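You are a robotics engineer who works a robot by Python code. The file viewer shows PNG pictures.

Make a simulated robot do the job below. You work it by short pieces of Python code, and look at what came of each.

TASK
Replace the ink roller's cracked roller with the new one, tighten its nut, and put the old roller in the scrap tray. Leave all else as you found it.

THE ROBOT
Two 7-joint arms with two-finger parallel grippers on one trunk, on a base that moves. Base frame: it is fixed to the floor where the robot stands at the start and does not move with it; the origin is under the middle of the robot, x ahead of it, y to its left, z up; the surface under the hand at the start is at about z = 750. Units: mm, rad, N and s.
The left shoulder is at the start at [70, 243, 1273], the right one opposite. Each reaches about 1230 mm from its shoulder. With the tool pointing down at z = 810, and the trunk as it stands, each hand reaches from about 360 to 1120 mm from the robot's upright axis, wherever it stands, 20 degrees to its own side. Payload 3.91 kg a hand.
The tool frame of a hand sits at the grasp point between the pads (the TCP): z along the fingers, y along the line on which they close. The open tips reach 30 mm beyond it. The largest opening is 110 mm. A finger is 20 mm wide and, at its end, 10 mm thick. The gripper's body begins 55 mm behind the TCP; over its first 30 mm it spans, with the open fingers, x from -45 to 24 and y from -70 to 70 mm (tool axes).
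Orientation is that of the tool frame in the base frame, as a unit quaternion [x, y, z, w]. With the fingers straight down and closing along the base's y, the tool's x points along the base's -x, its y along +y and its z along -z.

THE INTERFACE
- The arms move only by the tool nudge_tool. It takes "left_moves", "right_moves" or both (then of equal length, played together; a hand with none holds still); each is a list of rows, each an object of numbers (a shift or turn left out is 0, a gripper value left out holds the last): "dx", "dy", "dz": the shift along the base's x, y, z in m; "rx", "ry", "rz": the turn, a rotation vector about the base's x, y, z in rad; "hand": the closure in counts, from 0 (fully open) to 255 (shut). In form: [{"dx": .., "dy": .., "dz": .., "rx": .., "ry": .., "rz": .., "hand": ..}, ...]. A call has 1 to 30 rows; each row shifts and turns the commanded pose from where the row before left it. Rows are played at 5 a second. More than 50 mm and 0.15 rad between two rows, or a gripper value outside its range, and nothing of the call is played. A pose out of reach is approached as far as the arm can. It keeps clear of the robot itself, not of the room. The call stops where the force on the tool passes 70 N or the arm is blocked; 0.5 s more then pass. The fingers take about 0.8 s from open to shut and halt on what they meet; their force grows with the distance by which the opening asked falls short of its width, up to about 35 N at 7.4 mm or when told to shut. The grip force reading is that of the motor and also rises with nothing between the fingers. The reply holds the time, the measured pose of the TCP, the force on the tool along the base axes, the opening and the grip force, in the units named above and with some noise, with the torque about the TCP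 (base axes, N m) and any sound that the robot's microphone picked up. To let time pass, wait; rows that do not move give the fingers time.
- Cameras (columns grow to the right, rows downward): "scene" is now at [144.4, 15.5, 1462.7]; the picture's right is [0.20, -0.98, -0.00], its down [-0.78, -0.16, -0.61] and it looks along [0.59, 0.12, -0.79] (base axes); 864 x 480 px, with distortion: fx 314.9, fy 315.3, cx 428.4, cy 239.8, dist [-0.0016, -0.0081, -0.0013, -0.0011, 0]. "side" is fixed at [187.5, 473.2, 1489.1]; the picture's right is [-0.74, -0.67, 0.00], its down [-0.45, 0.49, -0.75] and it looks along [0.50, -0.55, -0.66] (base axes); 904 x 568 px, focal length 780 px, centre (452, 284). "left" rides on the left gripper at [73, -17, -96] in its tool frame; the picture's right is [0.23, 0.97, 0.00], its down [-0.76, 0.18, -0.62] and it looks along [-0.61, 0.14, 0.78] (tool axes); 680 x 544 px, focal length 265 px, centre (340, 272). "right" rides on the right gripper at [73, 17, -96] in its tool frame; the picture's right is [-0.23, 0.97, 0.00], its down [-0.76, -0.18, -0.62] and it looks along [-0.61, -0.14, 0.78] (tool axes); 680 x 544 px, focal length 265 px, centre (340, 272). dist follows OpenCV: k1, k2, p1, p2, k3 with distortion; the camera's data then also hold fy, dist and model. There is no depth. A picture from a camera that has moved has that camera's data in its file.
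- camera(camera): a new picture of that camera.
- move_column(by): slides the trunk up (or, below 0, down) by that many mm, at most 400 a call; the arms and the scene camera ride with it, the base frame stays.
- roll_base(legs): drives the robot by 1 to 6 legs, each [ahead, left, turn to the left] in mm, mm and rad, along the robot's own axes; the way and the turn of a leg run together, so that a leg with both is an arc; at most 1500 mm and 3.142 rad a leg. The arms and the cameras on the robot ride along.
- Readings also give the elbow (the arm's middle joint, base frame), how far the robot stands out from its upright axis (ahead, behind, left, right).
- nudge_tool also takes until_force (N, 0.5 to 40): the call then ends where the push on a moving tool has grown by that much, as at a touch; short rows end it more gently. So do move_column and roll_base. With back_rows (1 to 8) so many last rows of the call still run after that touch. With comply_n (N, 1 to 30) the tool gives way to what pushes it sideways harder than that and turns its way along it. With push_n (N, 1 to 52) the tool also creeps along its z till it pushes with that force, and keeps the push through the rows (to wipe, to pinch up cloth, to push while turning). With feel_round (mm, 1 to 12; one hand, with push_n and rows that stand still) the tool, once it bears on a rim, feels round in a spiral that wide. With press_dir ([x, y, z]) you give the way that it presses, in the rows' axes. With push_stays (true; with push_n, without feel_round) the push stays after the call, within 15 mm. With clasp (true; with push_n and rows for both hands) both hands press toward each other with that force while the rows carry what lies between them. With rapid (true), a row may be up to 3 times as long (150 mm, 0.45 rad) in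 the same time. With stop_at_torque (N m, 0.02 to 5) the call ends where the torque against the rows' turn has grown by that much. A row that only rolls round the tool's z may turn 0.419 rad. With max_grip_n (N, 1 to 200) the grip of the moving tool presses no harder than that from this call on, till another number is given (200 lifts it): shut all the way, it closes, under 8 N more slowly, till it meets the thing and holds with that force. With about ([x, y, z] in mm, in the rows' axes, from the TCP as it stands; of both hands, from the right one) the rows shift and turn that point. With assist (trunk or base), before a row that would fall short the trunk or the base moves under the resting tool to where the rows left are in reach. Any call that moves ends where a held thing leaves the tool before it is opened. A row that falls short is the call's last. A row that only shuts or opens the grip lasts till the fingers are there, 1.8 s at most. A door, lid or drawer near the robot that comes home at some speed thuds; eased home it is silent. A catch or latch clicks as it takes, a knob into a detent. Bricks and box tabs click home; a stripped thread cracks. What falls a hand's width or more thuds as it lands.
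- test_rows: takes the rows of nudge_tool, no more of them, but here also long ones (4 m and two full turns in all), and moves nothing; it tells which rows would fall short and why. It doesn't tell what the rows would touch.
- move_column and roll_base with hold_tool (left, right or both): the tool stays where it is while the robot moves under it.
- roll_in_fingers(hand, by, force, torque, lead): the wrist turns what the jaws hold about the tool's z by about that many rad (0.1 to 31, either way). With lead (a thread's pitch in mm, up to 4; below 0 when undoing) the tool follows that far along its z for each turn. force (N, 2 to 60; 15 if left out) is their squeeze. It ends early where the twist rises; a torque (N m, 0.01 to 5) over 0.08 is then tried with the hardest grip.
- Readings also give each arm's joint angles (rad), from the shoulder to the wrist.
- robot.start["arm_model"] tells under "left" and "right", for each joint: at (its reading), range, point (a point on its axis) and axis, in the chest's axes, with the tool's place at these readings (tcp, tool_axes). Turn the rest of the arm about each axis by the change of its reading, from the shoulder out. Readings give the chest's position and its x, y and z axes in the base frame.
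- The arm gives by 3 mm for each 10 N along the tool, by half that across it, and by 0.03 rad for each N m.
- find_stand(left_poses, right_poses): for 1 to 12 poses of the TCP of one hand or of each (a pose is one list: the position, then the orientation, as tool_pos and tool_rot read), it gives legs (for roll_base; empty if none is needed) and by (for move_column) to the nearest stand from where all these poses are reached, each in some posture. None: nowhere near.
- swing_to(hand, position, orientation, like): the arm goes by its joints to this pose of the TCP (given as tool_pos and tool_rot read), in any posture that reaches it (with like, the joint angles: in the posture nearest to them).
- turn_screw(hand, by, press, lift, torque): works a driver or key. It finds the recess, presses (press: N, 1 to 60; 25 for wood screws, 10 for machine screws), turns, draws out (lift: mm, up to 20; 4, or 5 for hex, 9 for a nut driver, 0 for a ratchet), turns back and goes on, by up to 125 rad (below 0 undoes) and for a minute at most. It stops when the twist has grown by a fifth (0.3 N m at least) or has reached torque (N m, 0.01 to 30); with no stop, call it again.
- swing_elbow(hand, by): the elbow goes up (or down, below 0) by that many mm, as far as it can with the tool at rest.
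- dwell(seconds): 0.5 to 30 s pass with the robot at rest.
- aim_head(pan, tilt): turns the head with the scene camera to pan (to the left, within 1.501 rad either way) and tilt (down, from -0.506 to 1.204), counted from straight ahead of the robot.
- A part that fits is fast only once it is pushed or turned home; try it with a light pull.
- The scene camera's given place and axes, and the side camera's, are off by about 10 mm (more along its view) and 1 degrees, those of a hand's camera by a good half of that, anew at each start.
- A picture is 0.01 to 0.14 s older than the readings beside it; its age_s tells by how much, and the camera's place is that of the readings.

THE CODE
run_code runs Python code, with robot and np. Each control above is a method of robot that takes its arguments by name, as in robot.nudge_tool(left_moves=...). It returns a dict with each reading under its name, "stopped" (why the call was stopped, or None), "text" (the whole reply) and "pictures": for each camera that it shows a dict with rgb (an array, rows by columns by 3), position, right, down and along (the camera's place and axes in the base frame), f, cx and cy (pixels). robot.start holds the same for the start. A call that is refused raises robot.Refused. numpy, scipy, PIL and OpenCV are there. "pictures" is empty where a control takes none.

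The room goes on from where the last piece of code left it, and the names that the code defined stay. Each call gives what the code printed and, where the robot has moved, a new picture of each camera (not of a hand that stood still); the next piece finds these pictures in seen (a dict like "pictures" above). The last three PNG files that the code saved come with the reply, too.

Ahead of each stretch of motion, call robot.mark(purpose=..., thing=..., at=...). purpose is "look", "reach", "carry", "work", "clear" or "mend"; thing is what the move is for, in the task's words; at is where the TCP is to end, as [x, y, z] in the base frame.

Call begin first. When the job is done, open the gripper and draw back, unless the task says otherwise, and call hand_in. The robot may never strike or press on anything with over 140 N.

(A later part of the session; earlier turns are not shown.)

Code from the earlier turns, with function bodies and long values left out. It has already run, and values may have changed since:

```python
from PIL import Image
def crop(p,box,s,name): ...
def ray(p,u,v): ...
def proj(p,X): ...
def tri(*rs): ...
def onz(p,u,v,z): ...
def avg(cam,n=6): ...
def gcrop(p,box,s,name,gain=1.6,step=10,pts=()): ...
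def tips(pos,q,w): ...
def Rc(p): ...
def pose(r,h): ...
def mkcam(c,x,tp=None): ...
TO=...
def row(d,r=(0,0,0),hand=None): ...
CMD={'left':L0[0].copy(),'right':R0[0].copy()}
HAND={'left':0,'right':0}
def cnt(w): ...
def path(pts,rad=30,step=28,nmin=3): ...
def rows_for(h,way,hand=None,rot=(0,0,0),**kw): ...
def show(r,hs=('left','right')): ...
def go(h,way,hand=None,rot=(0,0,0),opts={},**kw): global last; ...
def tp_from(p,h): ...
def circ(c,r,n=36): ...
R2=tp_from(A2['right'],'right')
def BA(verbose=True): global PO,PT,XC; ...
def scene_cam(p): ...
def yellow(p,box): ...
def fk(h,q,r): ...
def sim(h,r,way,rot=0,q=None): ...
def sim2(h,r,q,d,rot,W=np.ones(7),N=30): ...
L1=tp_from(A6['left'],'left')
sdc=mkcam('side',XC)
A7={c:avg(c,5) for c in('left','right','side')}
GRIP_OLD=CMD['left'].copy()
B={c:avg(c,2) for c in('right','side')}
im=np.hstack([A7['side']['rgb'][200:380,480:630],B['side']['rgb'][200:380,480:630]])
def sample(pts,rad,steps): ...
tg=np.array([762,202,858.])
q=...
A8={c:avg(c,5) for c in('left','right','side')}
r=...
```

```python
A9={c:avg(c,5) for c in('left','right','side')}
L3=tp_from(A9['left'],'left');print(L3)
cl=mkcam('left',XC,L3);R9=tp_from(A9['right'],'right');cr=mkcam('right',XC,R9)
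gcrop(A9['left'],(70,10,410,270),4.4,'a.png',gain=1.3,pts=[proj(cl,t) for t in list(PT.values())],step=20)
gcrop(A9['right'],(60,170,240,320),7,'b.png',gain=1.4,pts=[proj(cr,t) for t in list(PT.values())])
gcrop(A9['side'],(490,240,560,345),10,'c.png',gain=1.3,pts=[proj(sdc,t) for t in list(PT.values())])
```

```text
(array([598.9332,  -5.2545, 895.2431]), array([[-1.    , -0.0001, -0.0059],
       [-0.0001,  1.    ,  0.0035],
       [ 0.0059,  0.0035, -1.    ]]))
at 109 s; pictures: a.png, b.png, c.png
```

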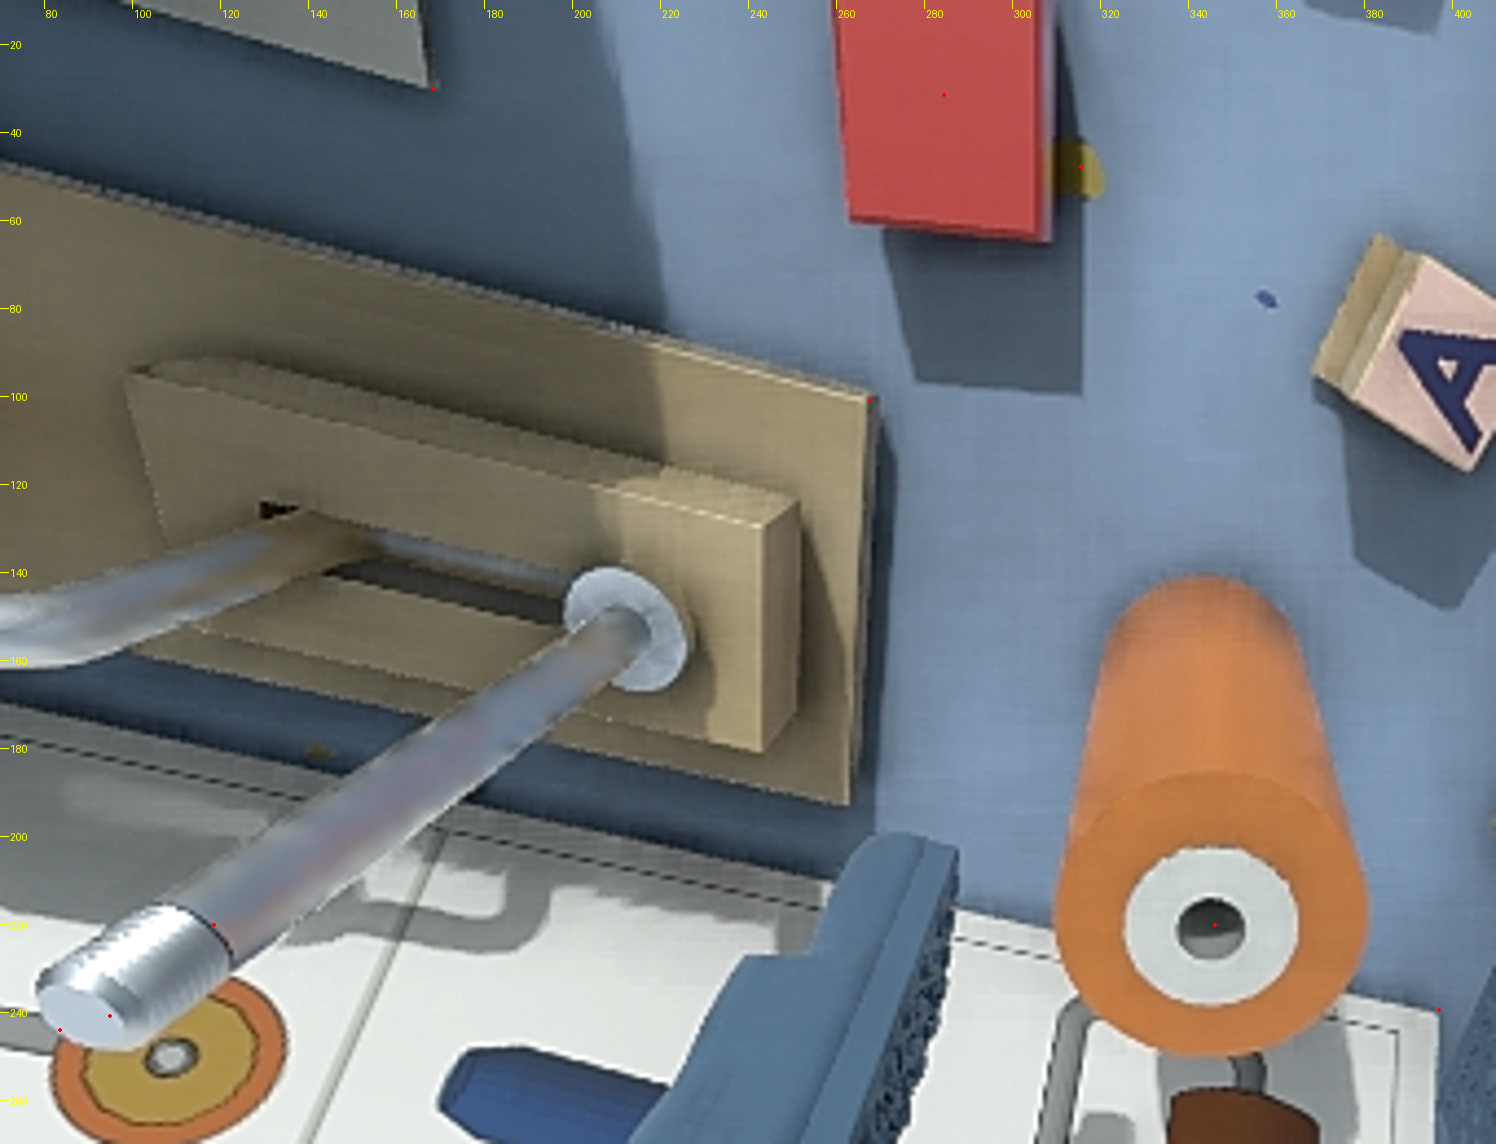

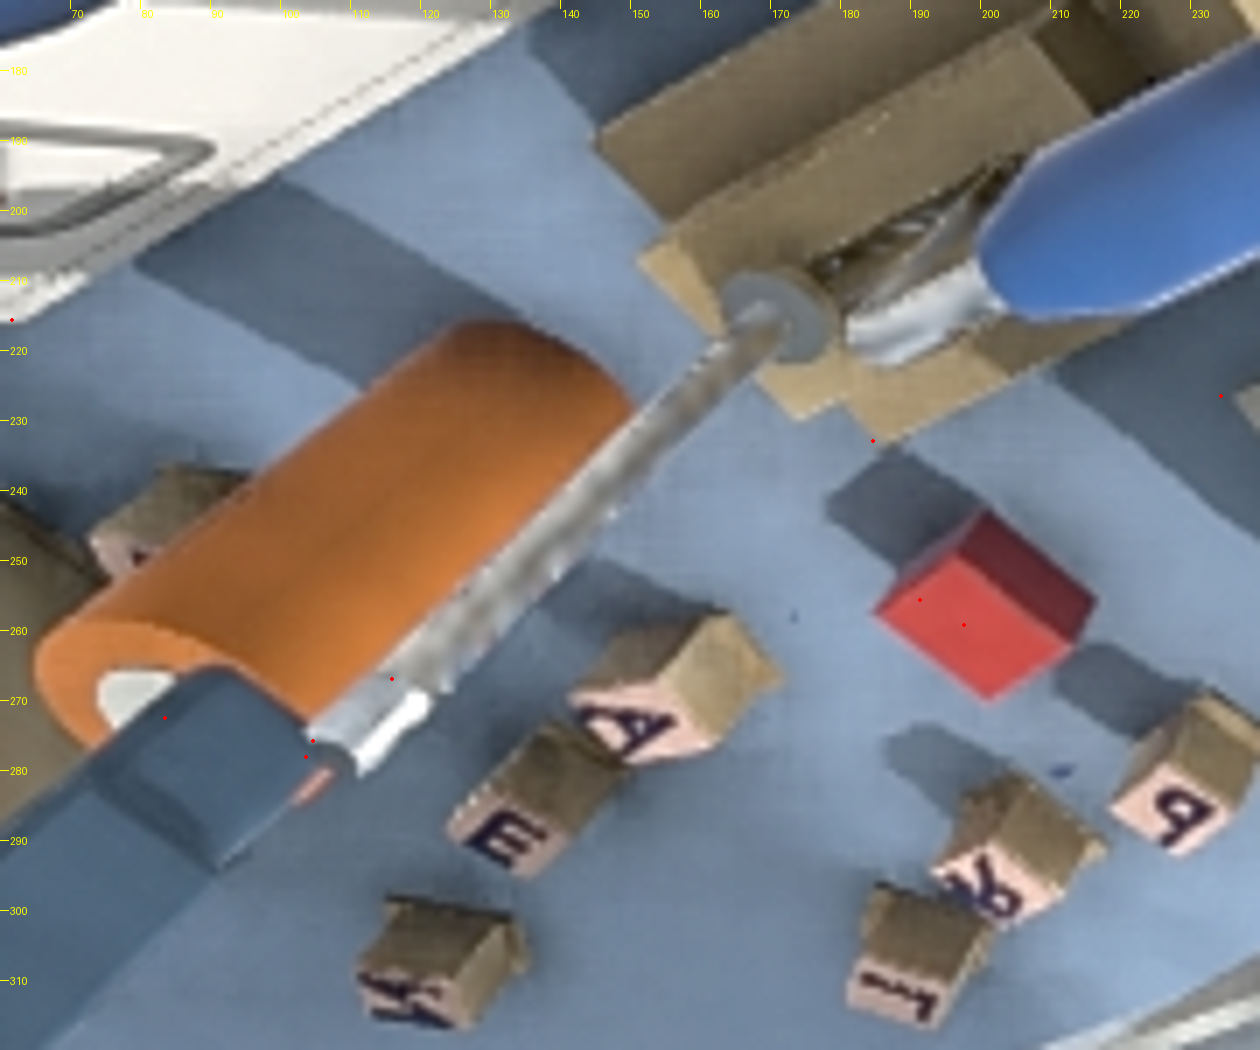

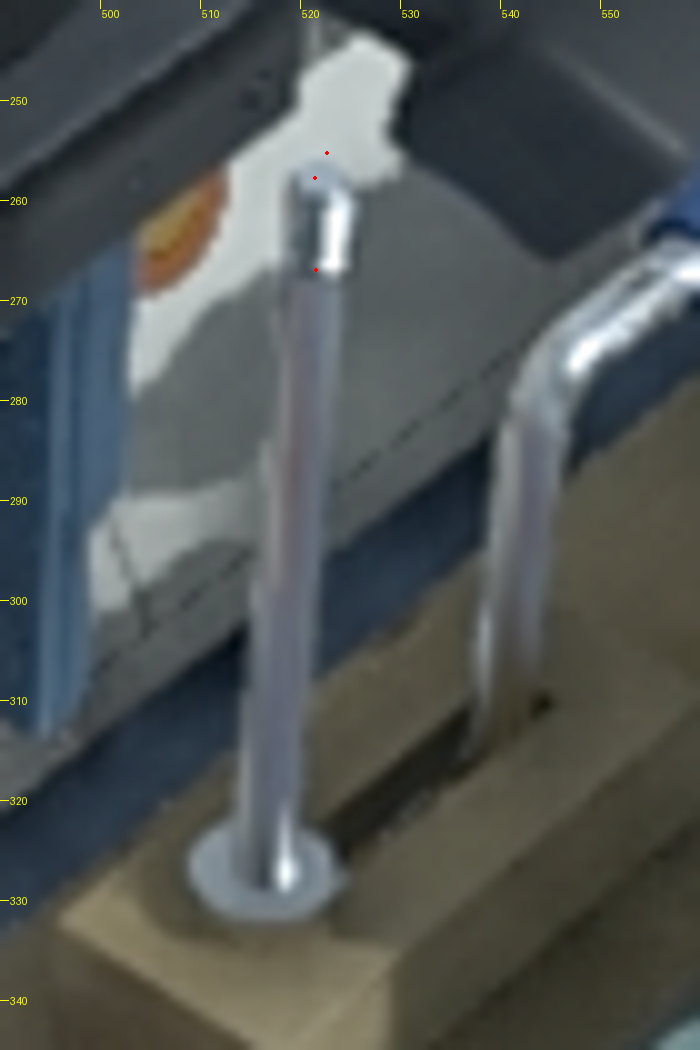

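```python
for k,uv in dict(new=(345.3,221),restc=(267.3,100),sfoot=(167,30),ysp=(315,48),bBL=(396.7,239.3)).items(): TO[k].append(('left',L3,uv))
for k,uv in dict(restc=(185.4,233.6),sfoot=(236.3,227),red=(198.8,259.5)).items(): TO[k].append(('right',R9,uv))
TO['bsp']=[('left',L3,(357.9,77.9)),('right',R9,(173.5,258)),('left',L1,(451.6,101.3)),('right',R2,(411.6,24)),('side',None,(508,414.4))]
TO['tip2']=[('left',L3,(88.8,240.7)),('side',None,(521.8,257.8)),('right',R9,(106.3,277.5))]
TO['collar']=[('left',L3,(212.5,152.6)),('side',None,(516.3,326.5)),('right',R9,(170.8,215.4))]
BA(False);sdc=mkcam('side',XC)
p=PO[id(L3)];print(p)
for k in('tip','tip2','collar','new'): print(k,PT[k].round(1),(PT[k]-p[0]).round(1))
d=PT['new']-p[0]+[0,0,-3.3]
assert abs(d[:2]).max()<3
tg=CMD['left']+d
rows=rows_for('left',[tg],hand=cnt(54),step=12)+[row([0,0,0],hand=255)]
r=robot.nudge_tool(left_moves=rows,max_grip_n=20);CMD['left']=tg;HAND['left']=255;show(r,('left',))
A10={c:avg(c,5) for c in('left','side')}
L4=tp_from(A10['left'],'left');print(L4,CMD)
gcrop(A10['left'],(260,130,440,330),5.5,'a.png',gain=1.3,pts=[proj(mkcam('left',XC,L4),L4[0]+L4[1]@[0,0,z]) for z in(-3.5,)])
gcrop(A8['left'],(260,130,440,330),5.5,'b.png',gain=2,pts=[proj(mkcam('left',XC,L4),L4[0]+L4[1]@[0,0,z]) for z in(-3.5,)])
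```

```text
rms 0.63 max 2.1 [29.92  0.96  0.86]
(array([598.7958,  -5.0159, 894.6637]), array([[-1.    , -0.0006, -0.0056],
       [-0.0006,  1.    ,  0.0027],
       [ 0.0056,  0.0027, -1.    ]]))
tip [601.1 -97.7 902.7] [  2.3 -92.6   8. ]
tip2 [600.1 -97.6 903.8] [  1.3 -92.6   9.1]
collar [600.1 -97.8 789.3] [   1.3  -92.8 -105.4]
new [599.8  -5.  849.4] [  1.    0.  -45.2]
t 111.9 stopped None
left [599.8, -4.6, 846.5] [-0.001, 1.0, 0.002, 0.0] F [-0.6, 1.5, 0.1] T [0.01, -0.02, 0.03] w 38.5 g 18.0 [0.731, 0.48, -1.354, 1.794, 0.806, -1.527, 1.25]
(array([599.0948,  -5.858 , 845.9727]), array([[-1.    , -0.0029, -0.0016],
       [-0.003 ,  1.    ,  0.0044],
       [ 0.0015,  0.0044, -1.    ]])) {'left': array([601.0398,  -4.9512, 846.4768]), 'right': array([ 580., -320.,  985.])}
at 112 s; pictures: scene, left, side, a.png, b.png
```

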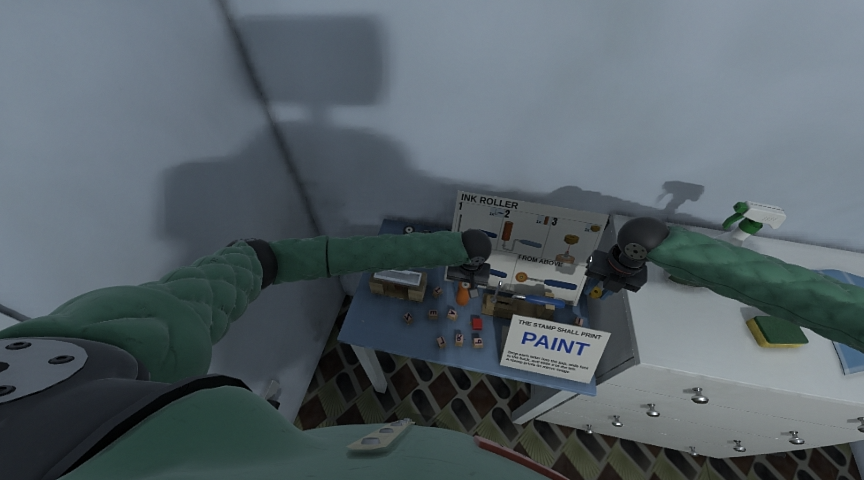

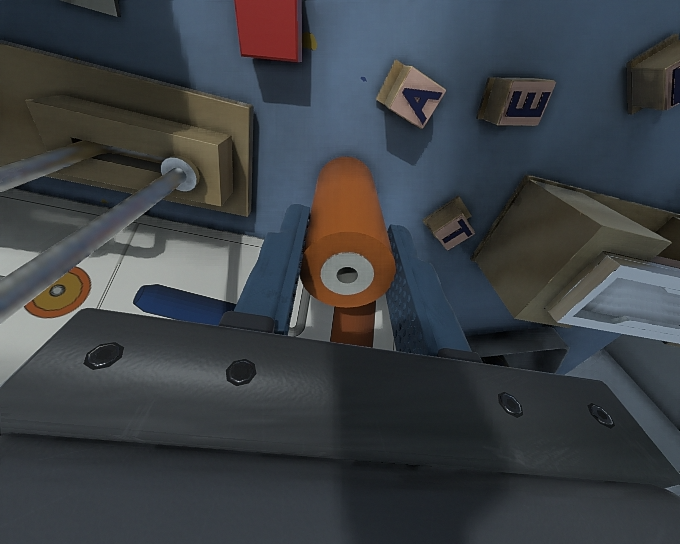

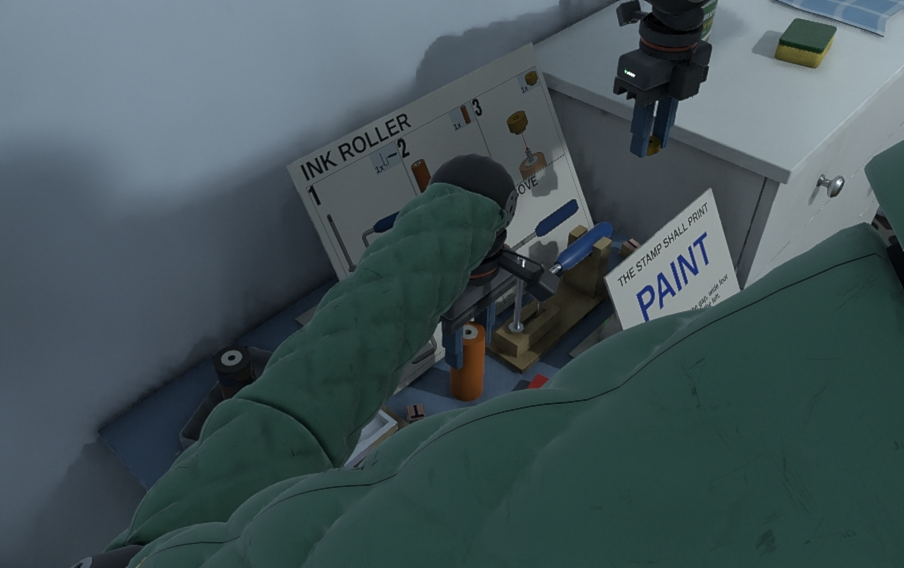

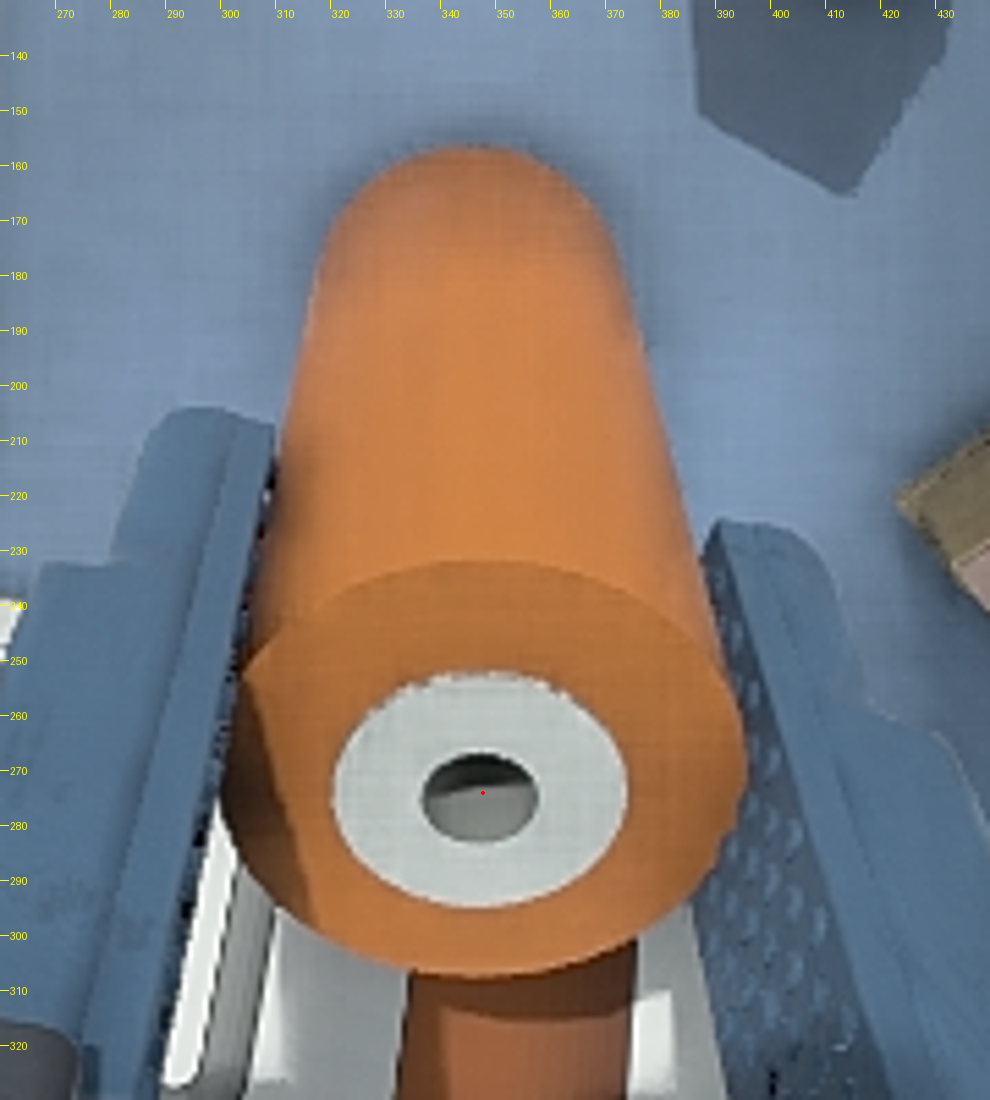

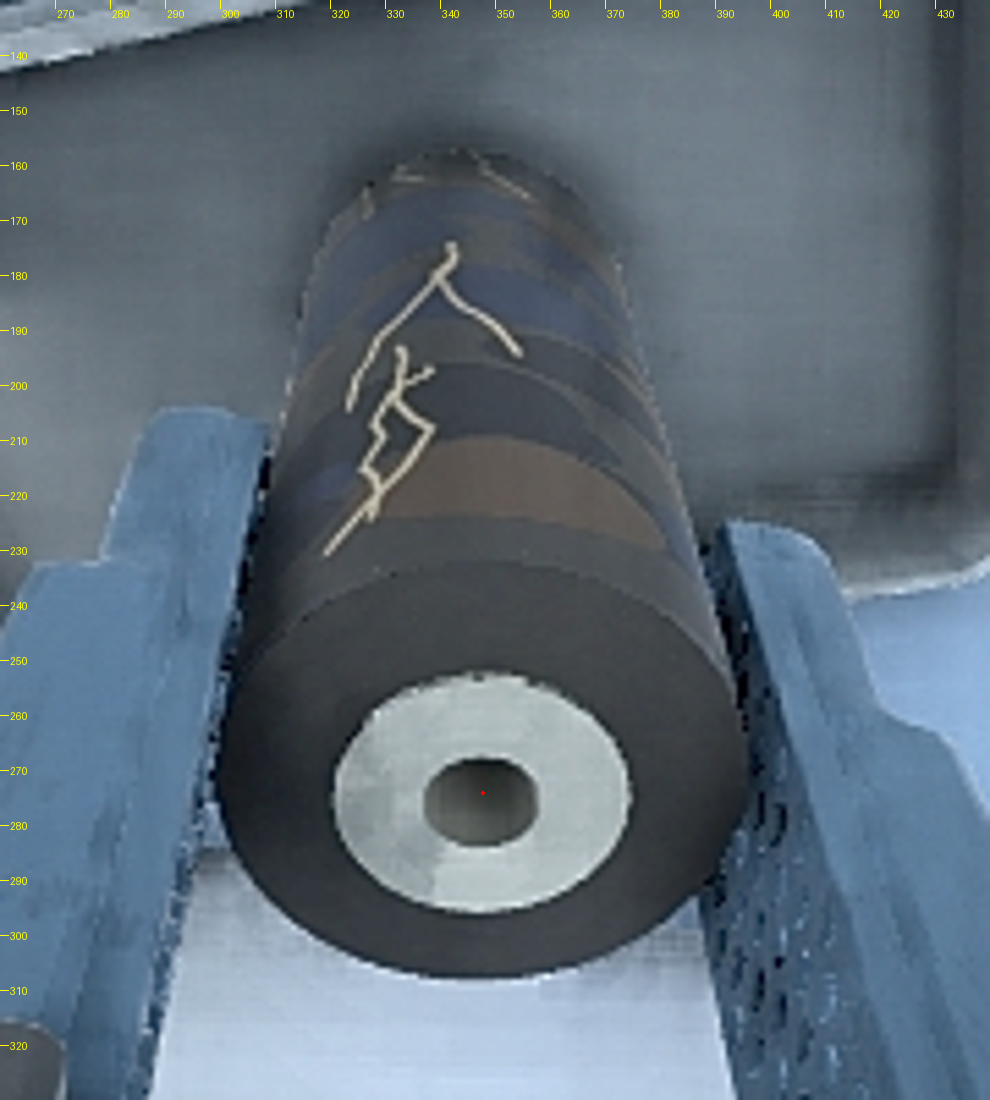

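```python
G=CMD['left'].copy();d=PT['tip2']-PT['new']
robot.mark(purpose='carry',thing='new roller',at=[600.2,-97.7,886.0])
r=go('left',[G+[0,0,60],G+[0,-18,174],G+[d[0],d[1],174],G+[d[0],d[1],159]],rad=[30,45,14],step=17)
A11={c:avg(c,6) for c in('left','right','side','scene')}
L5=tp_from(A11['left'],'left');print(L5,CMD)
cr=mkcam('right',XC,PO[id(R9)]);T=PT['tip2']
pts=circ(T+[0,0,5],20)+circ(T+[0,0,105],20)+[T]
gcrop(A11['right'],(20,230,170,380),7,'a.png',gain=1.4,pts=[proj(cr,t) for t in pts])
gcrop(A11['side'],(480,160,580,290),8,'b.png',gain=1.5,pts=[proj(sdc,t) for t in pts])
gcrop(A11['left'],(290,100,400,200),9,'c.png',gain=1.3,pts=[proj(mkcam('left',XC,L5),t) for t in pts+list(PT.values())])
```

```text
t 115.2 stopped None
left [599.3, -96.1, 1004.9] [-0.002, 1.0, 0.001, -0.002] F [0.0, 0.1, -1.0] T [0.0, 0.0, -0.02] w 38.5 g 18.0 [0.86, 0.333, -1.283, 1.894, 0.93, -1.777, 1.393]
(array([ 602.4616,  -98.7737, 1006.0979]), array([[-1.    , -0.002 , -0.0031],
       [-0.002 ,  1.    ,  0.0007],
       [ 0.0031,  0.0008, -1.    ]])) {'left': array([ 601.2828,  -97.5837, 1005.4768]), 'right': array([ 580., -320.,  985.])}
at 115 s; pictures: scene, left, side, a.png, b.png, c.png
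```

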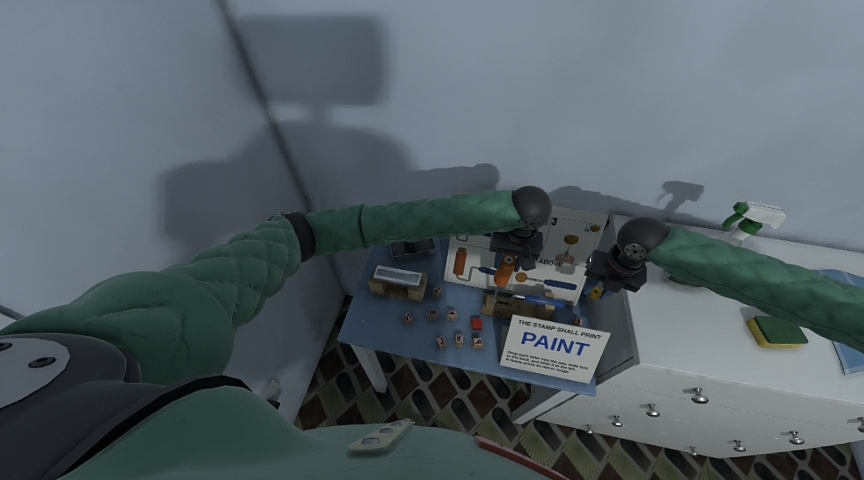

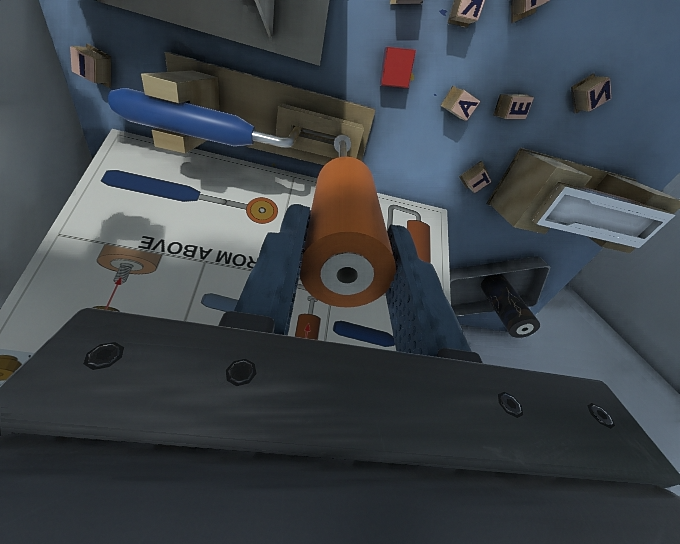

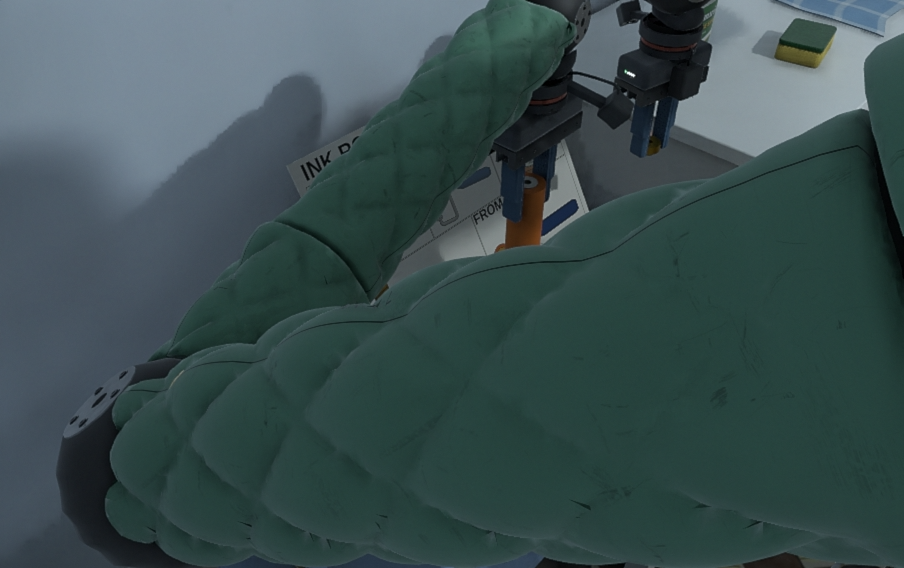

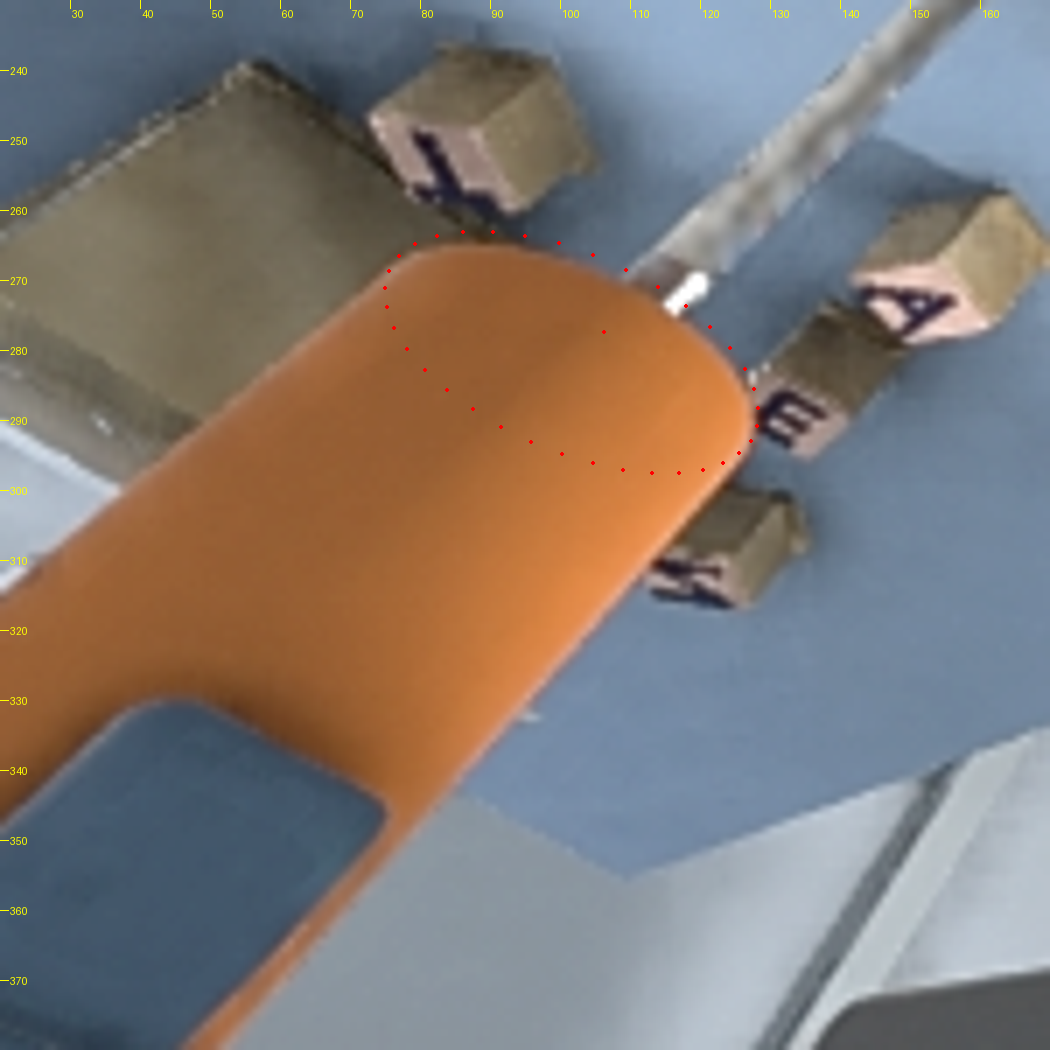

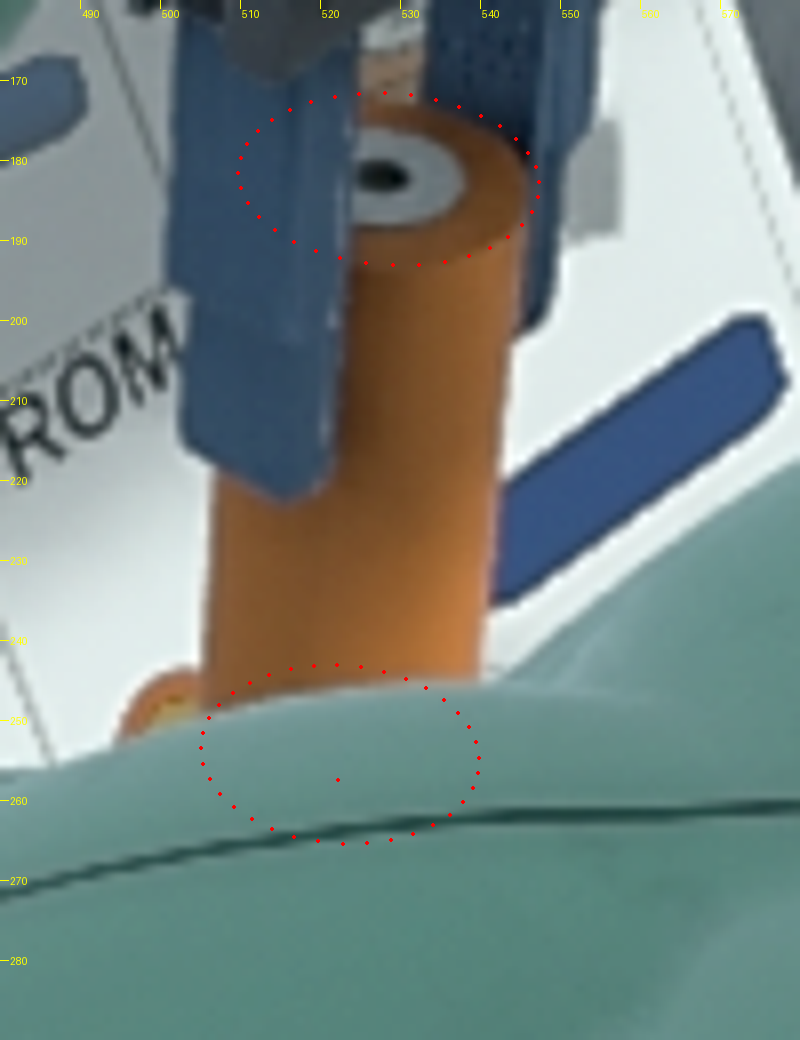

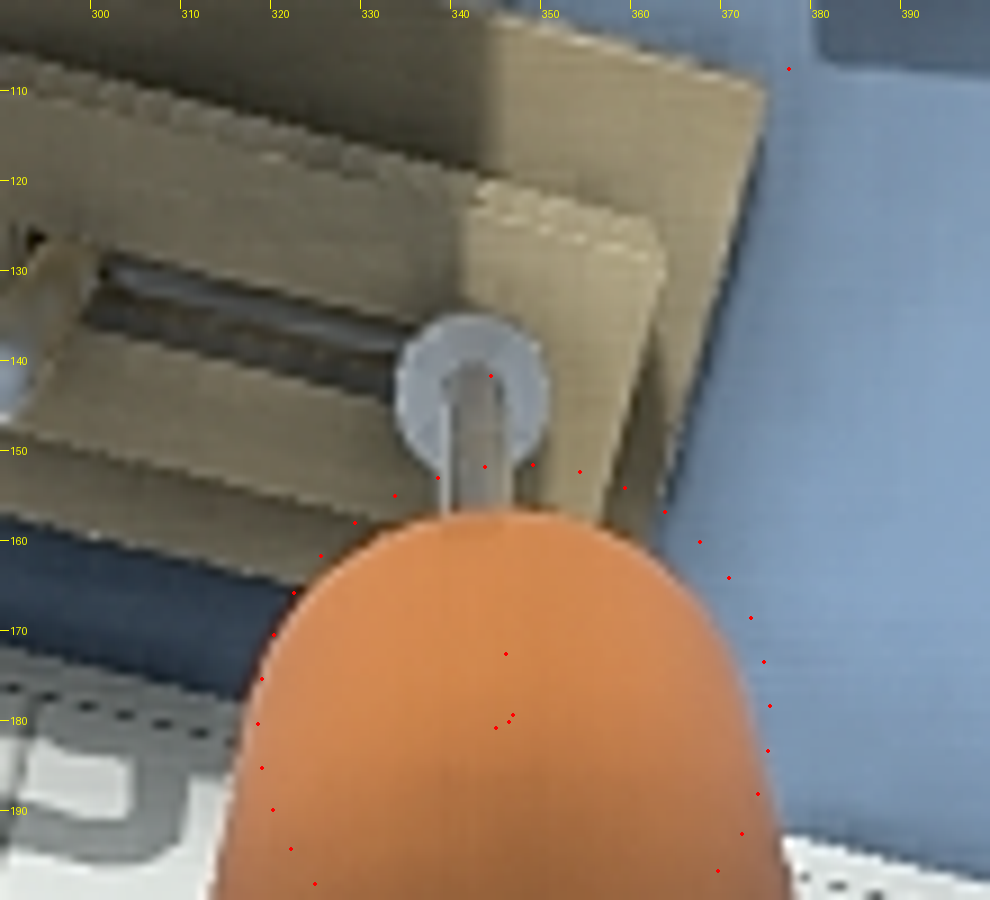

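```python
st=(2,2,1.5,1.5,1.5,2,3,4,4.5)
r=robot.nudge_tool(left_moves=[row([-0.3 if i==0 else 0,-0.2 if i==0 else 0,-z]) for i,z in enumerate(st)],until_force=3);show(r,('left',))
CMD['left']=CMD['left']+[-.3,-.2,-sum(st)] if not r['stopped'] else np.array(r['left_tool_pos'],float)
B={c:avg(c,3) for c in('right',)}
gcrop(B['right'],(20,170,240,380),5,'a.png',gain=1.4,pts=[proj(cr,t) for t in [T,PT['collar']]+circ(T+[0,0,-17],20)])
```

```text
t 117.5 stopped None
left [599.2, -97.7, 982.7] [-0.001, 1.0, 0.001, -0.002] F [0.3, 0.0, -2.0] T [-0.01, -0.01, -0.01] w 38.5 g 17.8 [0.848, 0.335, -1.306, 1.869, 0.909, -1.74, 1.384]
at 118 s; pictures: scene, left, side, a.png
```

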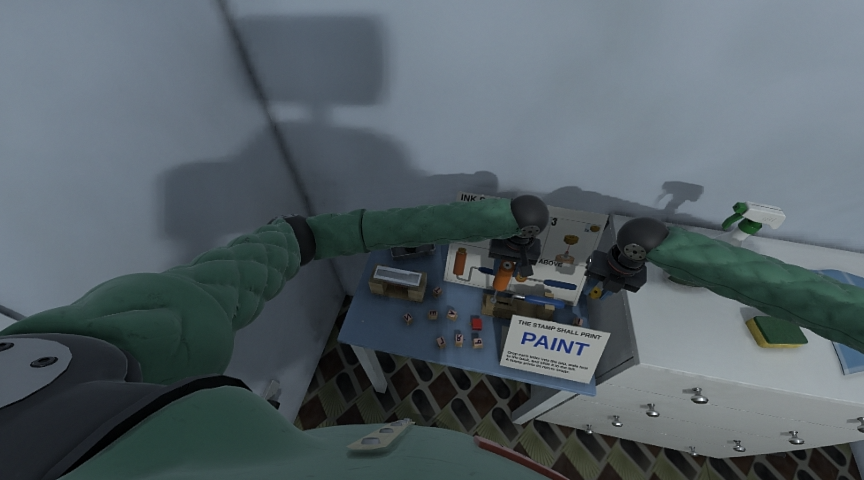

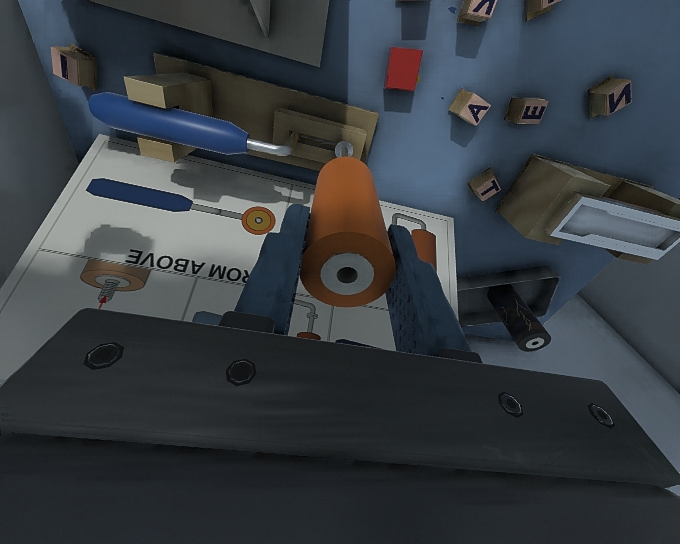

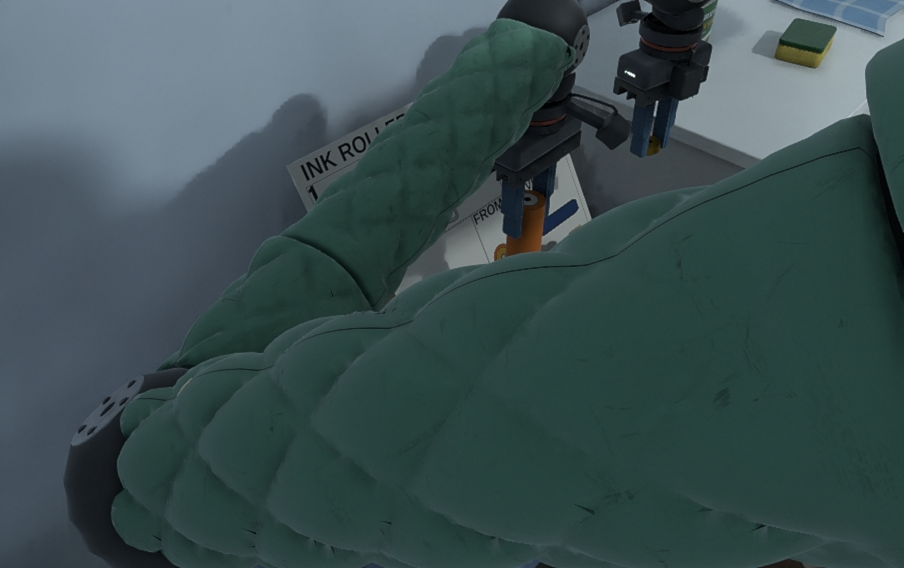

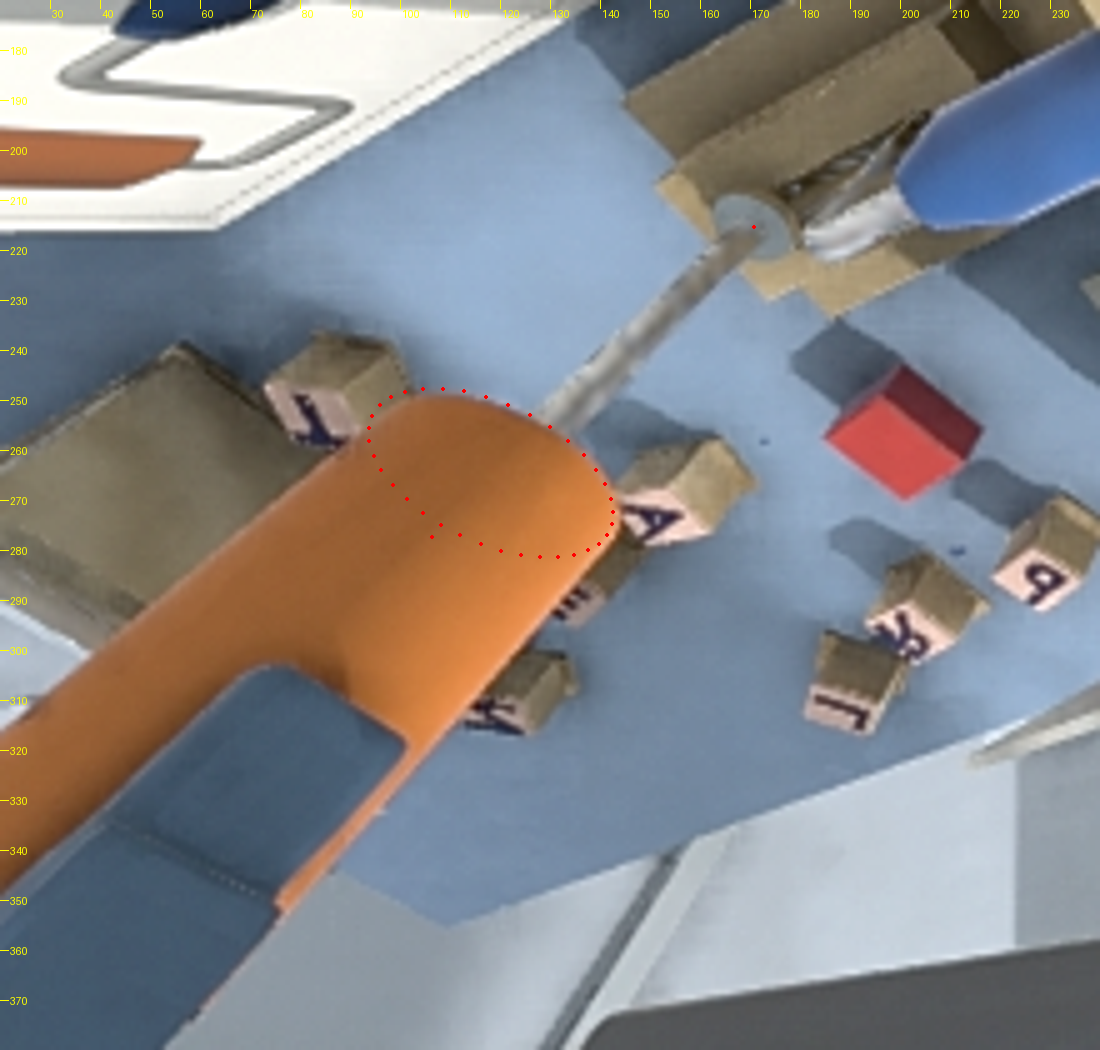

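```python
st=[5]*18+[3,2,1.5,1,1,1,1,1,1]
r=robot.nudge_tool(left_moves=[row([0.03,0,-z]) for z in st],until_force=4);show(r,('left',))
CMD['left']=CMD['left']+[.8,0,-sum(st)] if not r['stopped'] else np.array(r['left_tool_pos'],float)
A12={c:avg(c,4) for c in('left',)}
im=np.hstack([A7['left']['rgb'][140:330,280:420],A12['left']['rgb'][140:330,280:420]]);Image.fromarray(np.clip(im*1.6,0,255).astype('uint8')).resize((280*5,950),Image.BICUBIC).save('a.png')
```

```text
t 122.9 stopped stopped in row 24 (left hand): the force on the tool changed by as much as was asked; the commanded pose now lies on the row's line, as far along as the tool got
left [599.6, -98.1, 885.0] [-0.001, 1.0, 0.001, -0.002] F [-0.4, 0.3, -1.3] T [-0.04, 0.05, -0.01] w 38.1 g 17.8 [0.78, 0.33, -1.363, 1.754, 0.822, -1.611, 1.328]
at 123 s; pictures: scene, left, side, a.png
```

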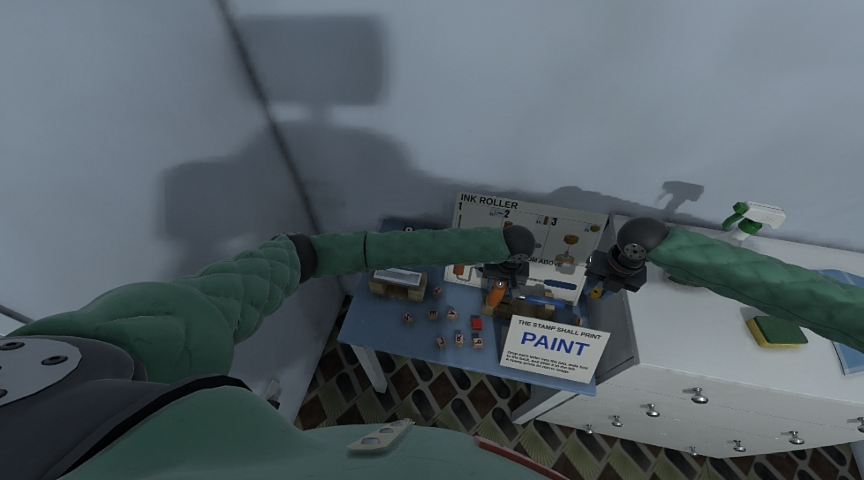

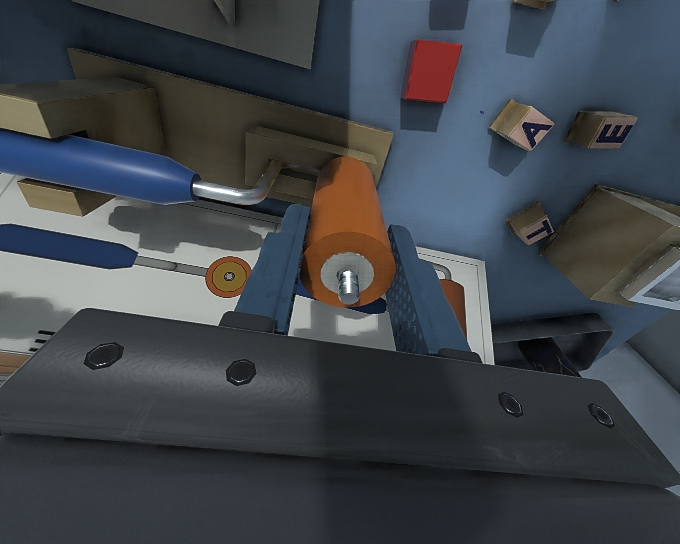

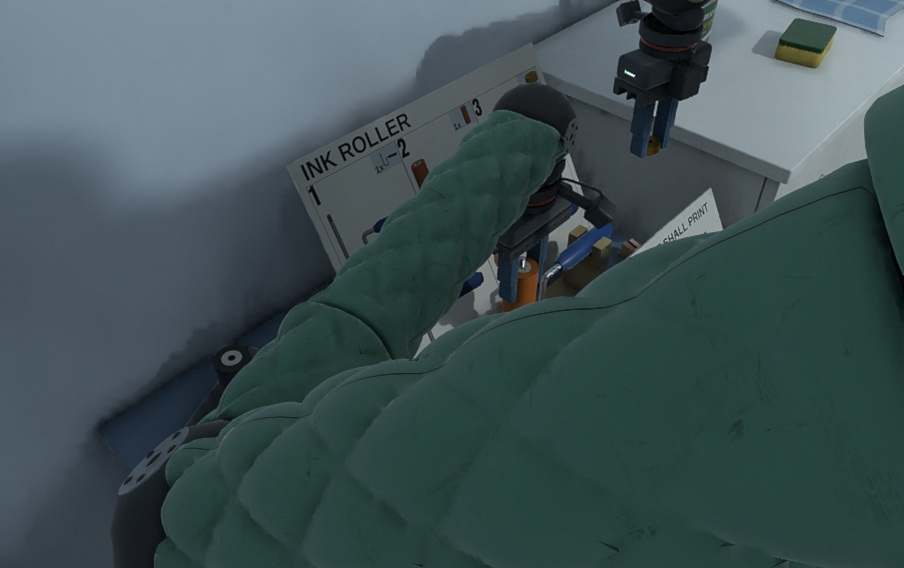

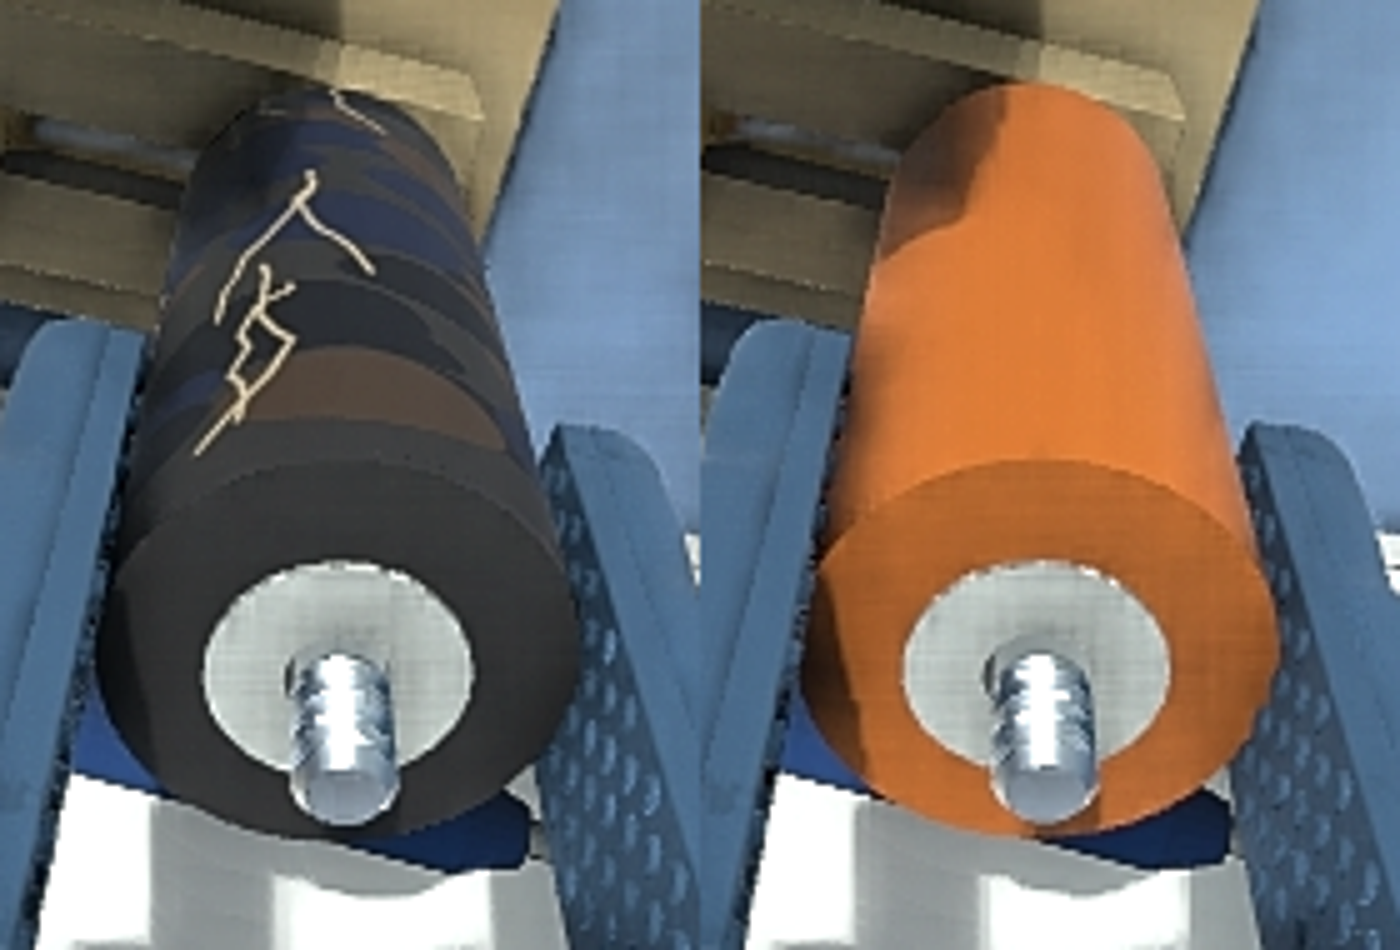

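```python
LP=np.array([650,135,935.])
sim('left',r,[CMD['left']+[0,0,75],LP])
robot.mark(purpose='clear',thing='new roller',at=LP.tolist())
HAND['left']=cnt(56)
rows=[row([0,0,0],hand=cnt(56))]+rows_for('left',[CMD['left']+[0,0,78],LP],rad=22,step=20)
r=robot.nudge_tool(left_moves=rows);CMD['left']=LP;show(r,('left',));print(r['left_elbow'])
p=PO[id(R9)];print(p)
z=p[1][:,2];rot=np.array([-z[1],z[0],0]);print(rot)
if not r['stopped']:
    T=np.array([600.3,-97.7,903.5]);tg=CMD['right']+(T+[0,0,43]-p[0])
    robot.mark(purpose='carry',thing='nut',at=[600.3,-97.7,931.0])
    r=go('right',[tg+[0,-4,30],tg],rot=rot,rad=28,step=20);print(r['right_elbow'])
```

```text
elbow end [ 392.  563. 1160.] max|y| 563.0 min z 1087.0 [ 0.8   0.71 -1.25  1.89  0.96 -1.54  1.1 ]
t 126.9 stopped None
left [650.9, 136.2, 937.2] [-0.001, 1.0, 0.002, -0.002] F [0.6, -0.4, 0.7] T [0.0, 0.0, 0.02] w 56.6 g 0.0 [0.803, 0.709, -1.244, 1.904, 0.969, -1.557, 1.105]
[389.5, 565.6, 1161.6]
(array([ 578.5883, -319.4595,  986.3226]), array([[ 0.9791, -0.203 , -0.0137],
       [-0.2028, -0.9792,  0.0107],
       [-0.0156, -0.0077, -0.9998]]))
[-0.0107 -0.0137  0.    ]
t 130.7 stopped None
right [603.2, -96.6, 946.6] [0.995, -0.102, -0.001, -0.001] F [0.8, -0.2, -1.3] T [0.01, -0.02, -0.01] w 27.1 g 33.9 [0.974, 0.709, -1.497, 2.0, 1.019, -1.468, -1.634]
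[428.9, -566.2, 1210.6]
at 131 s; pictures: scene, right, left, side
```

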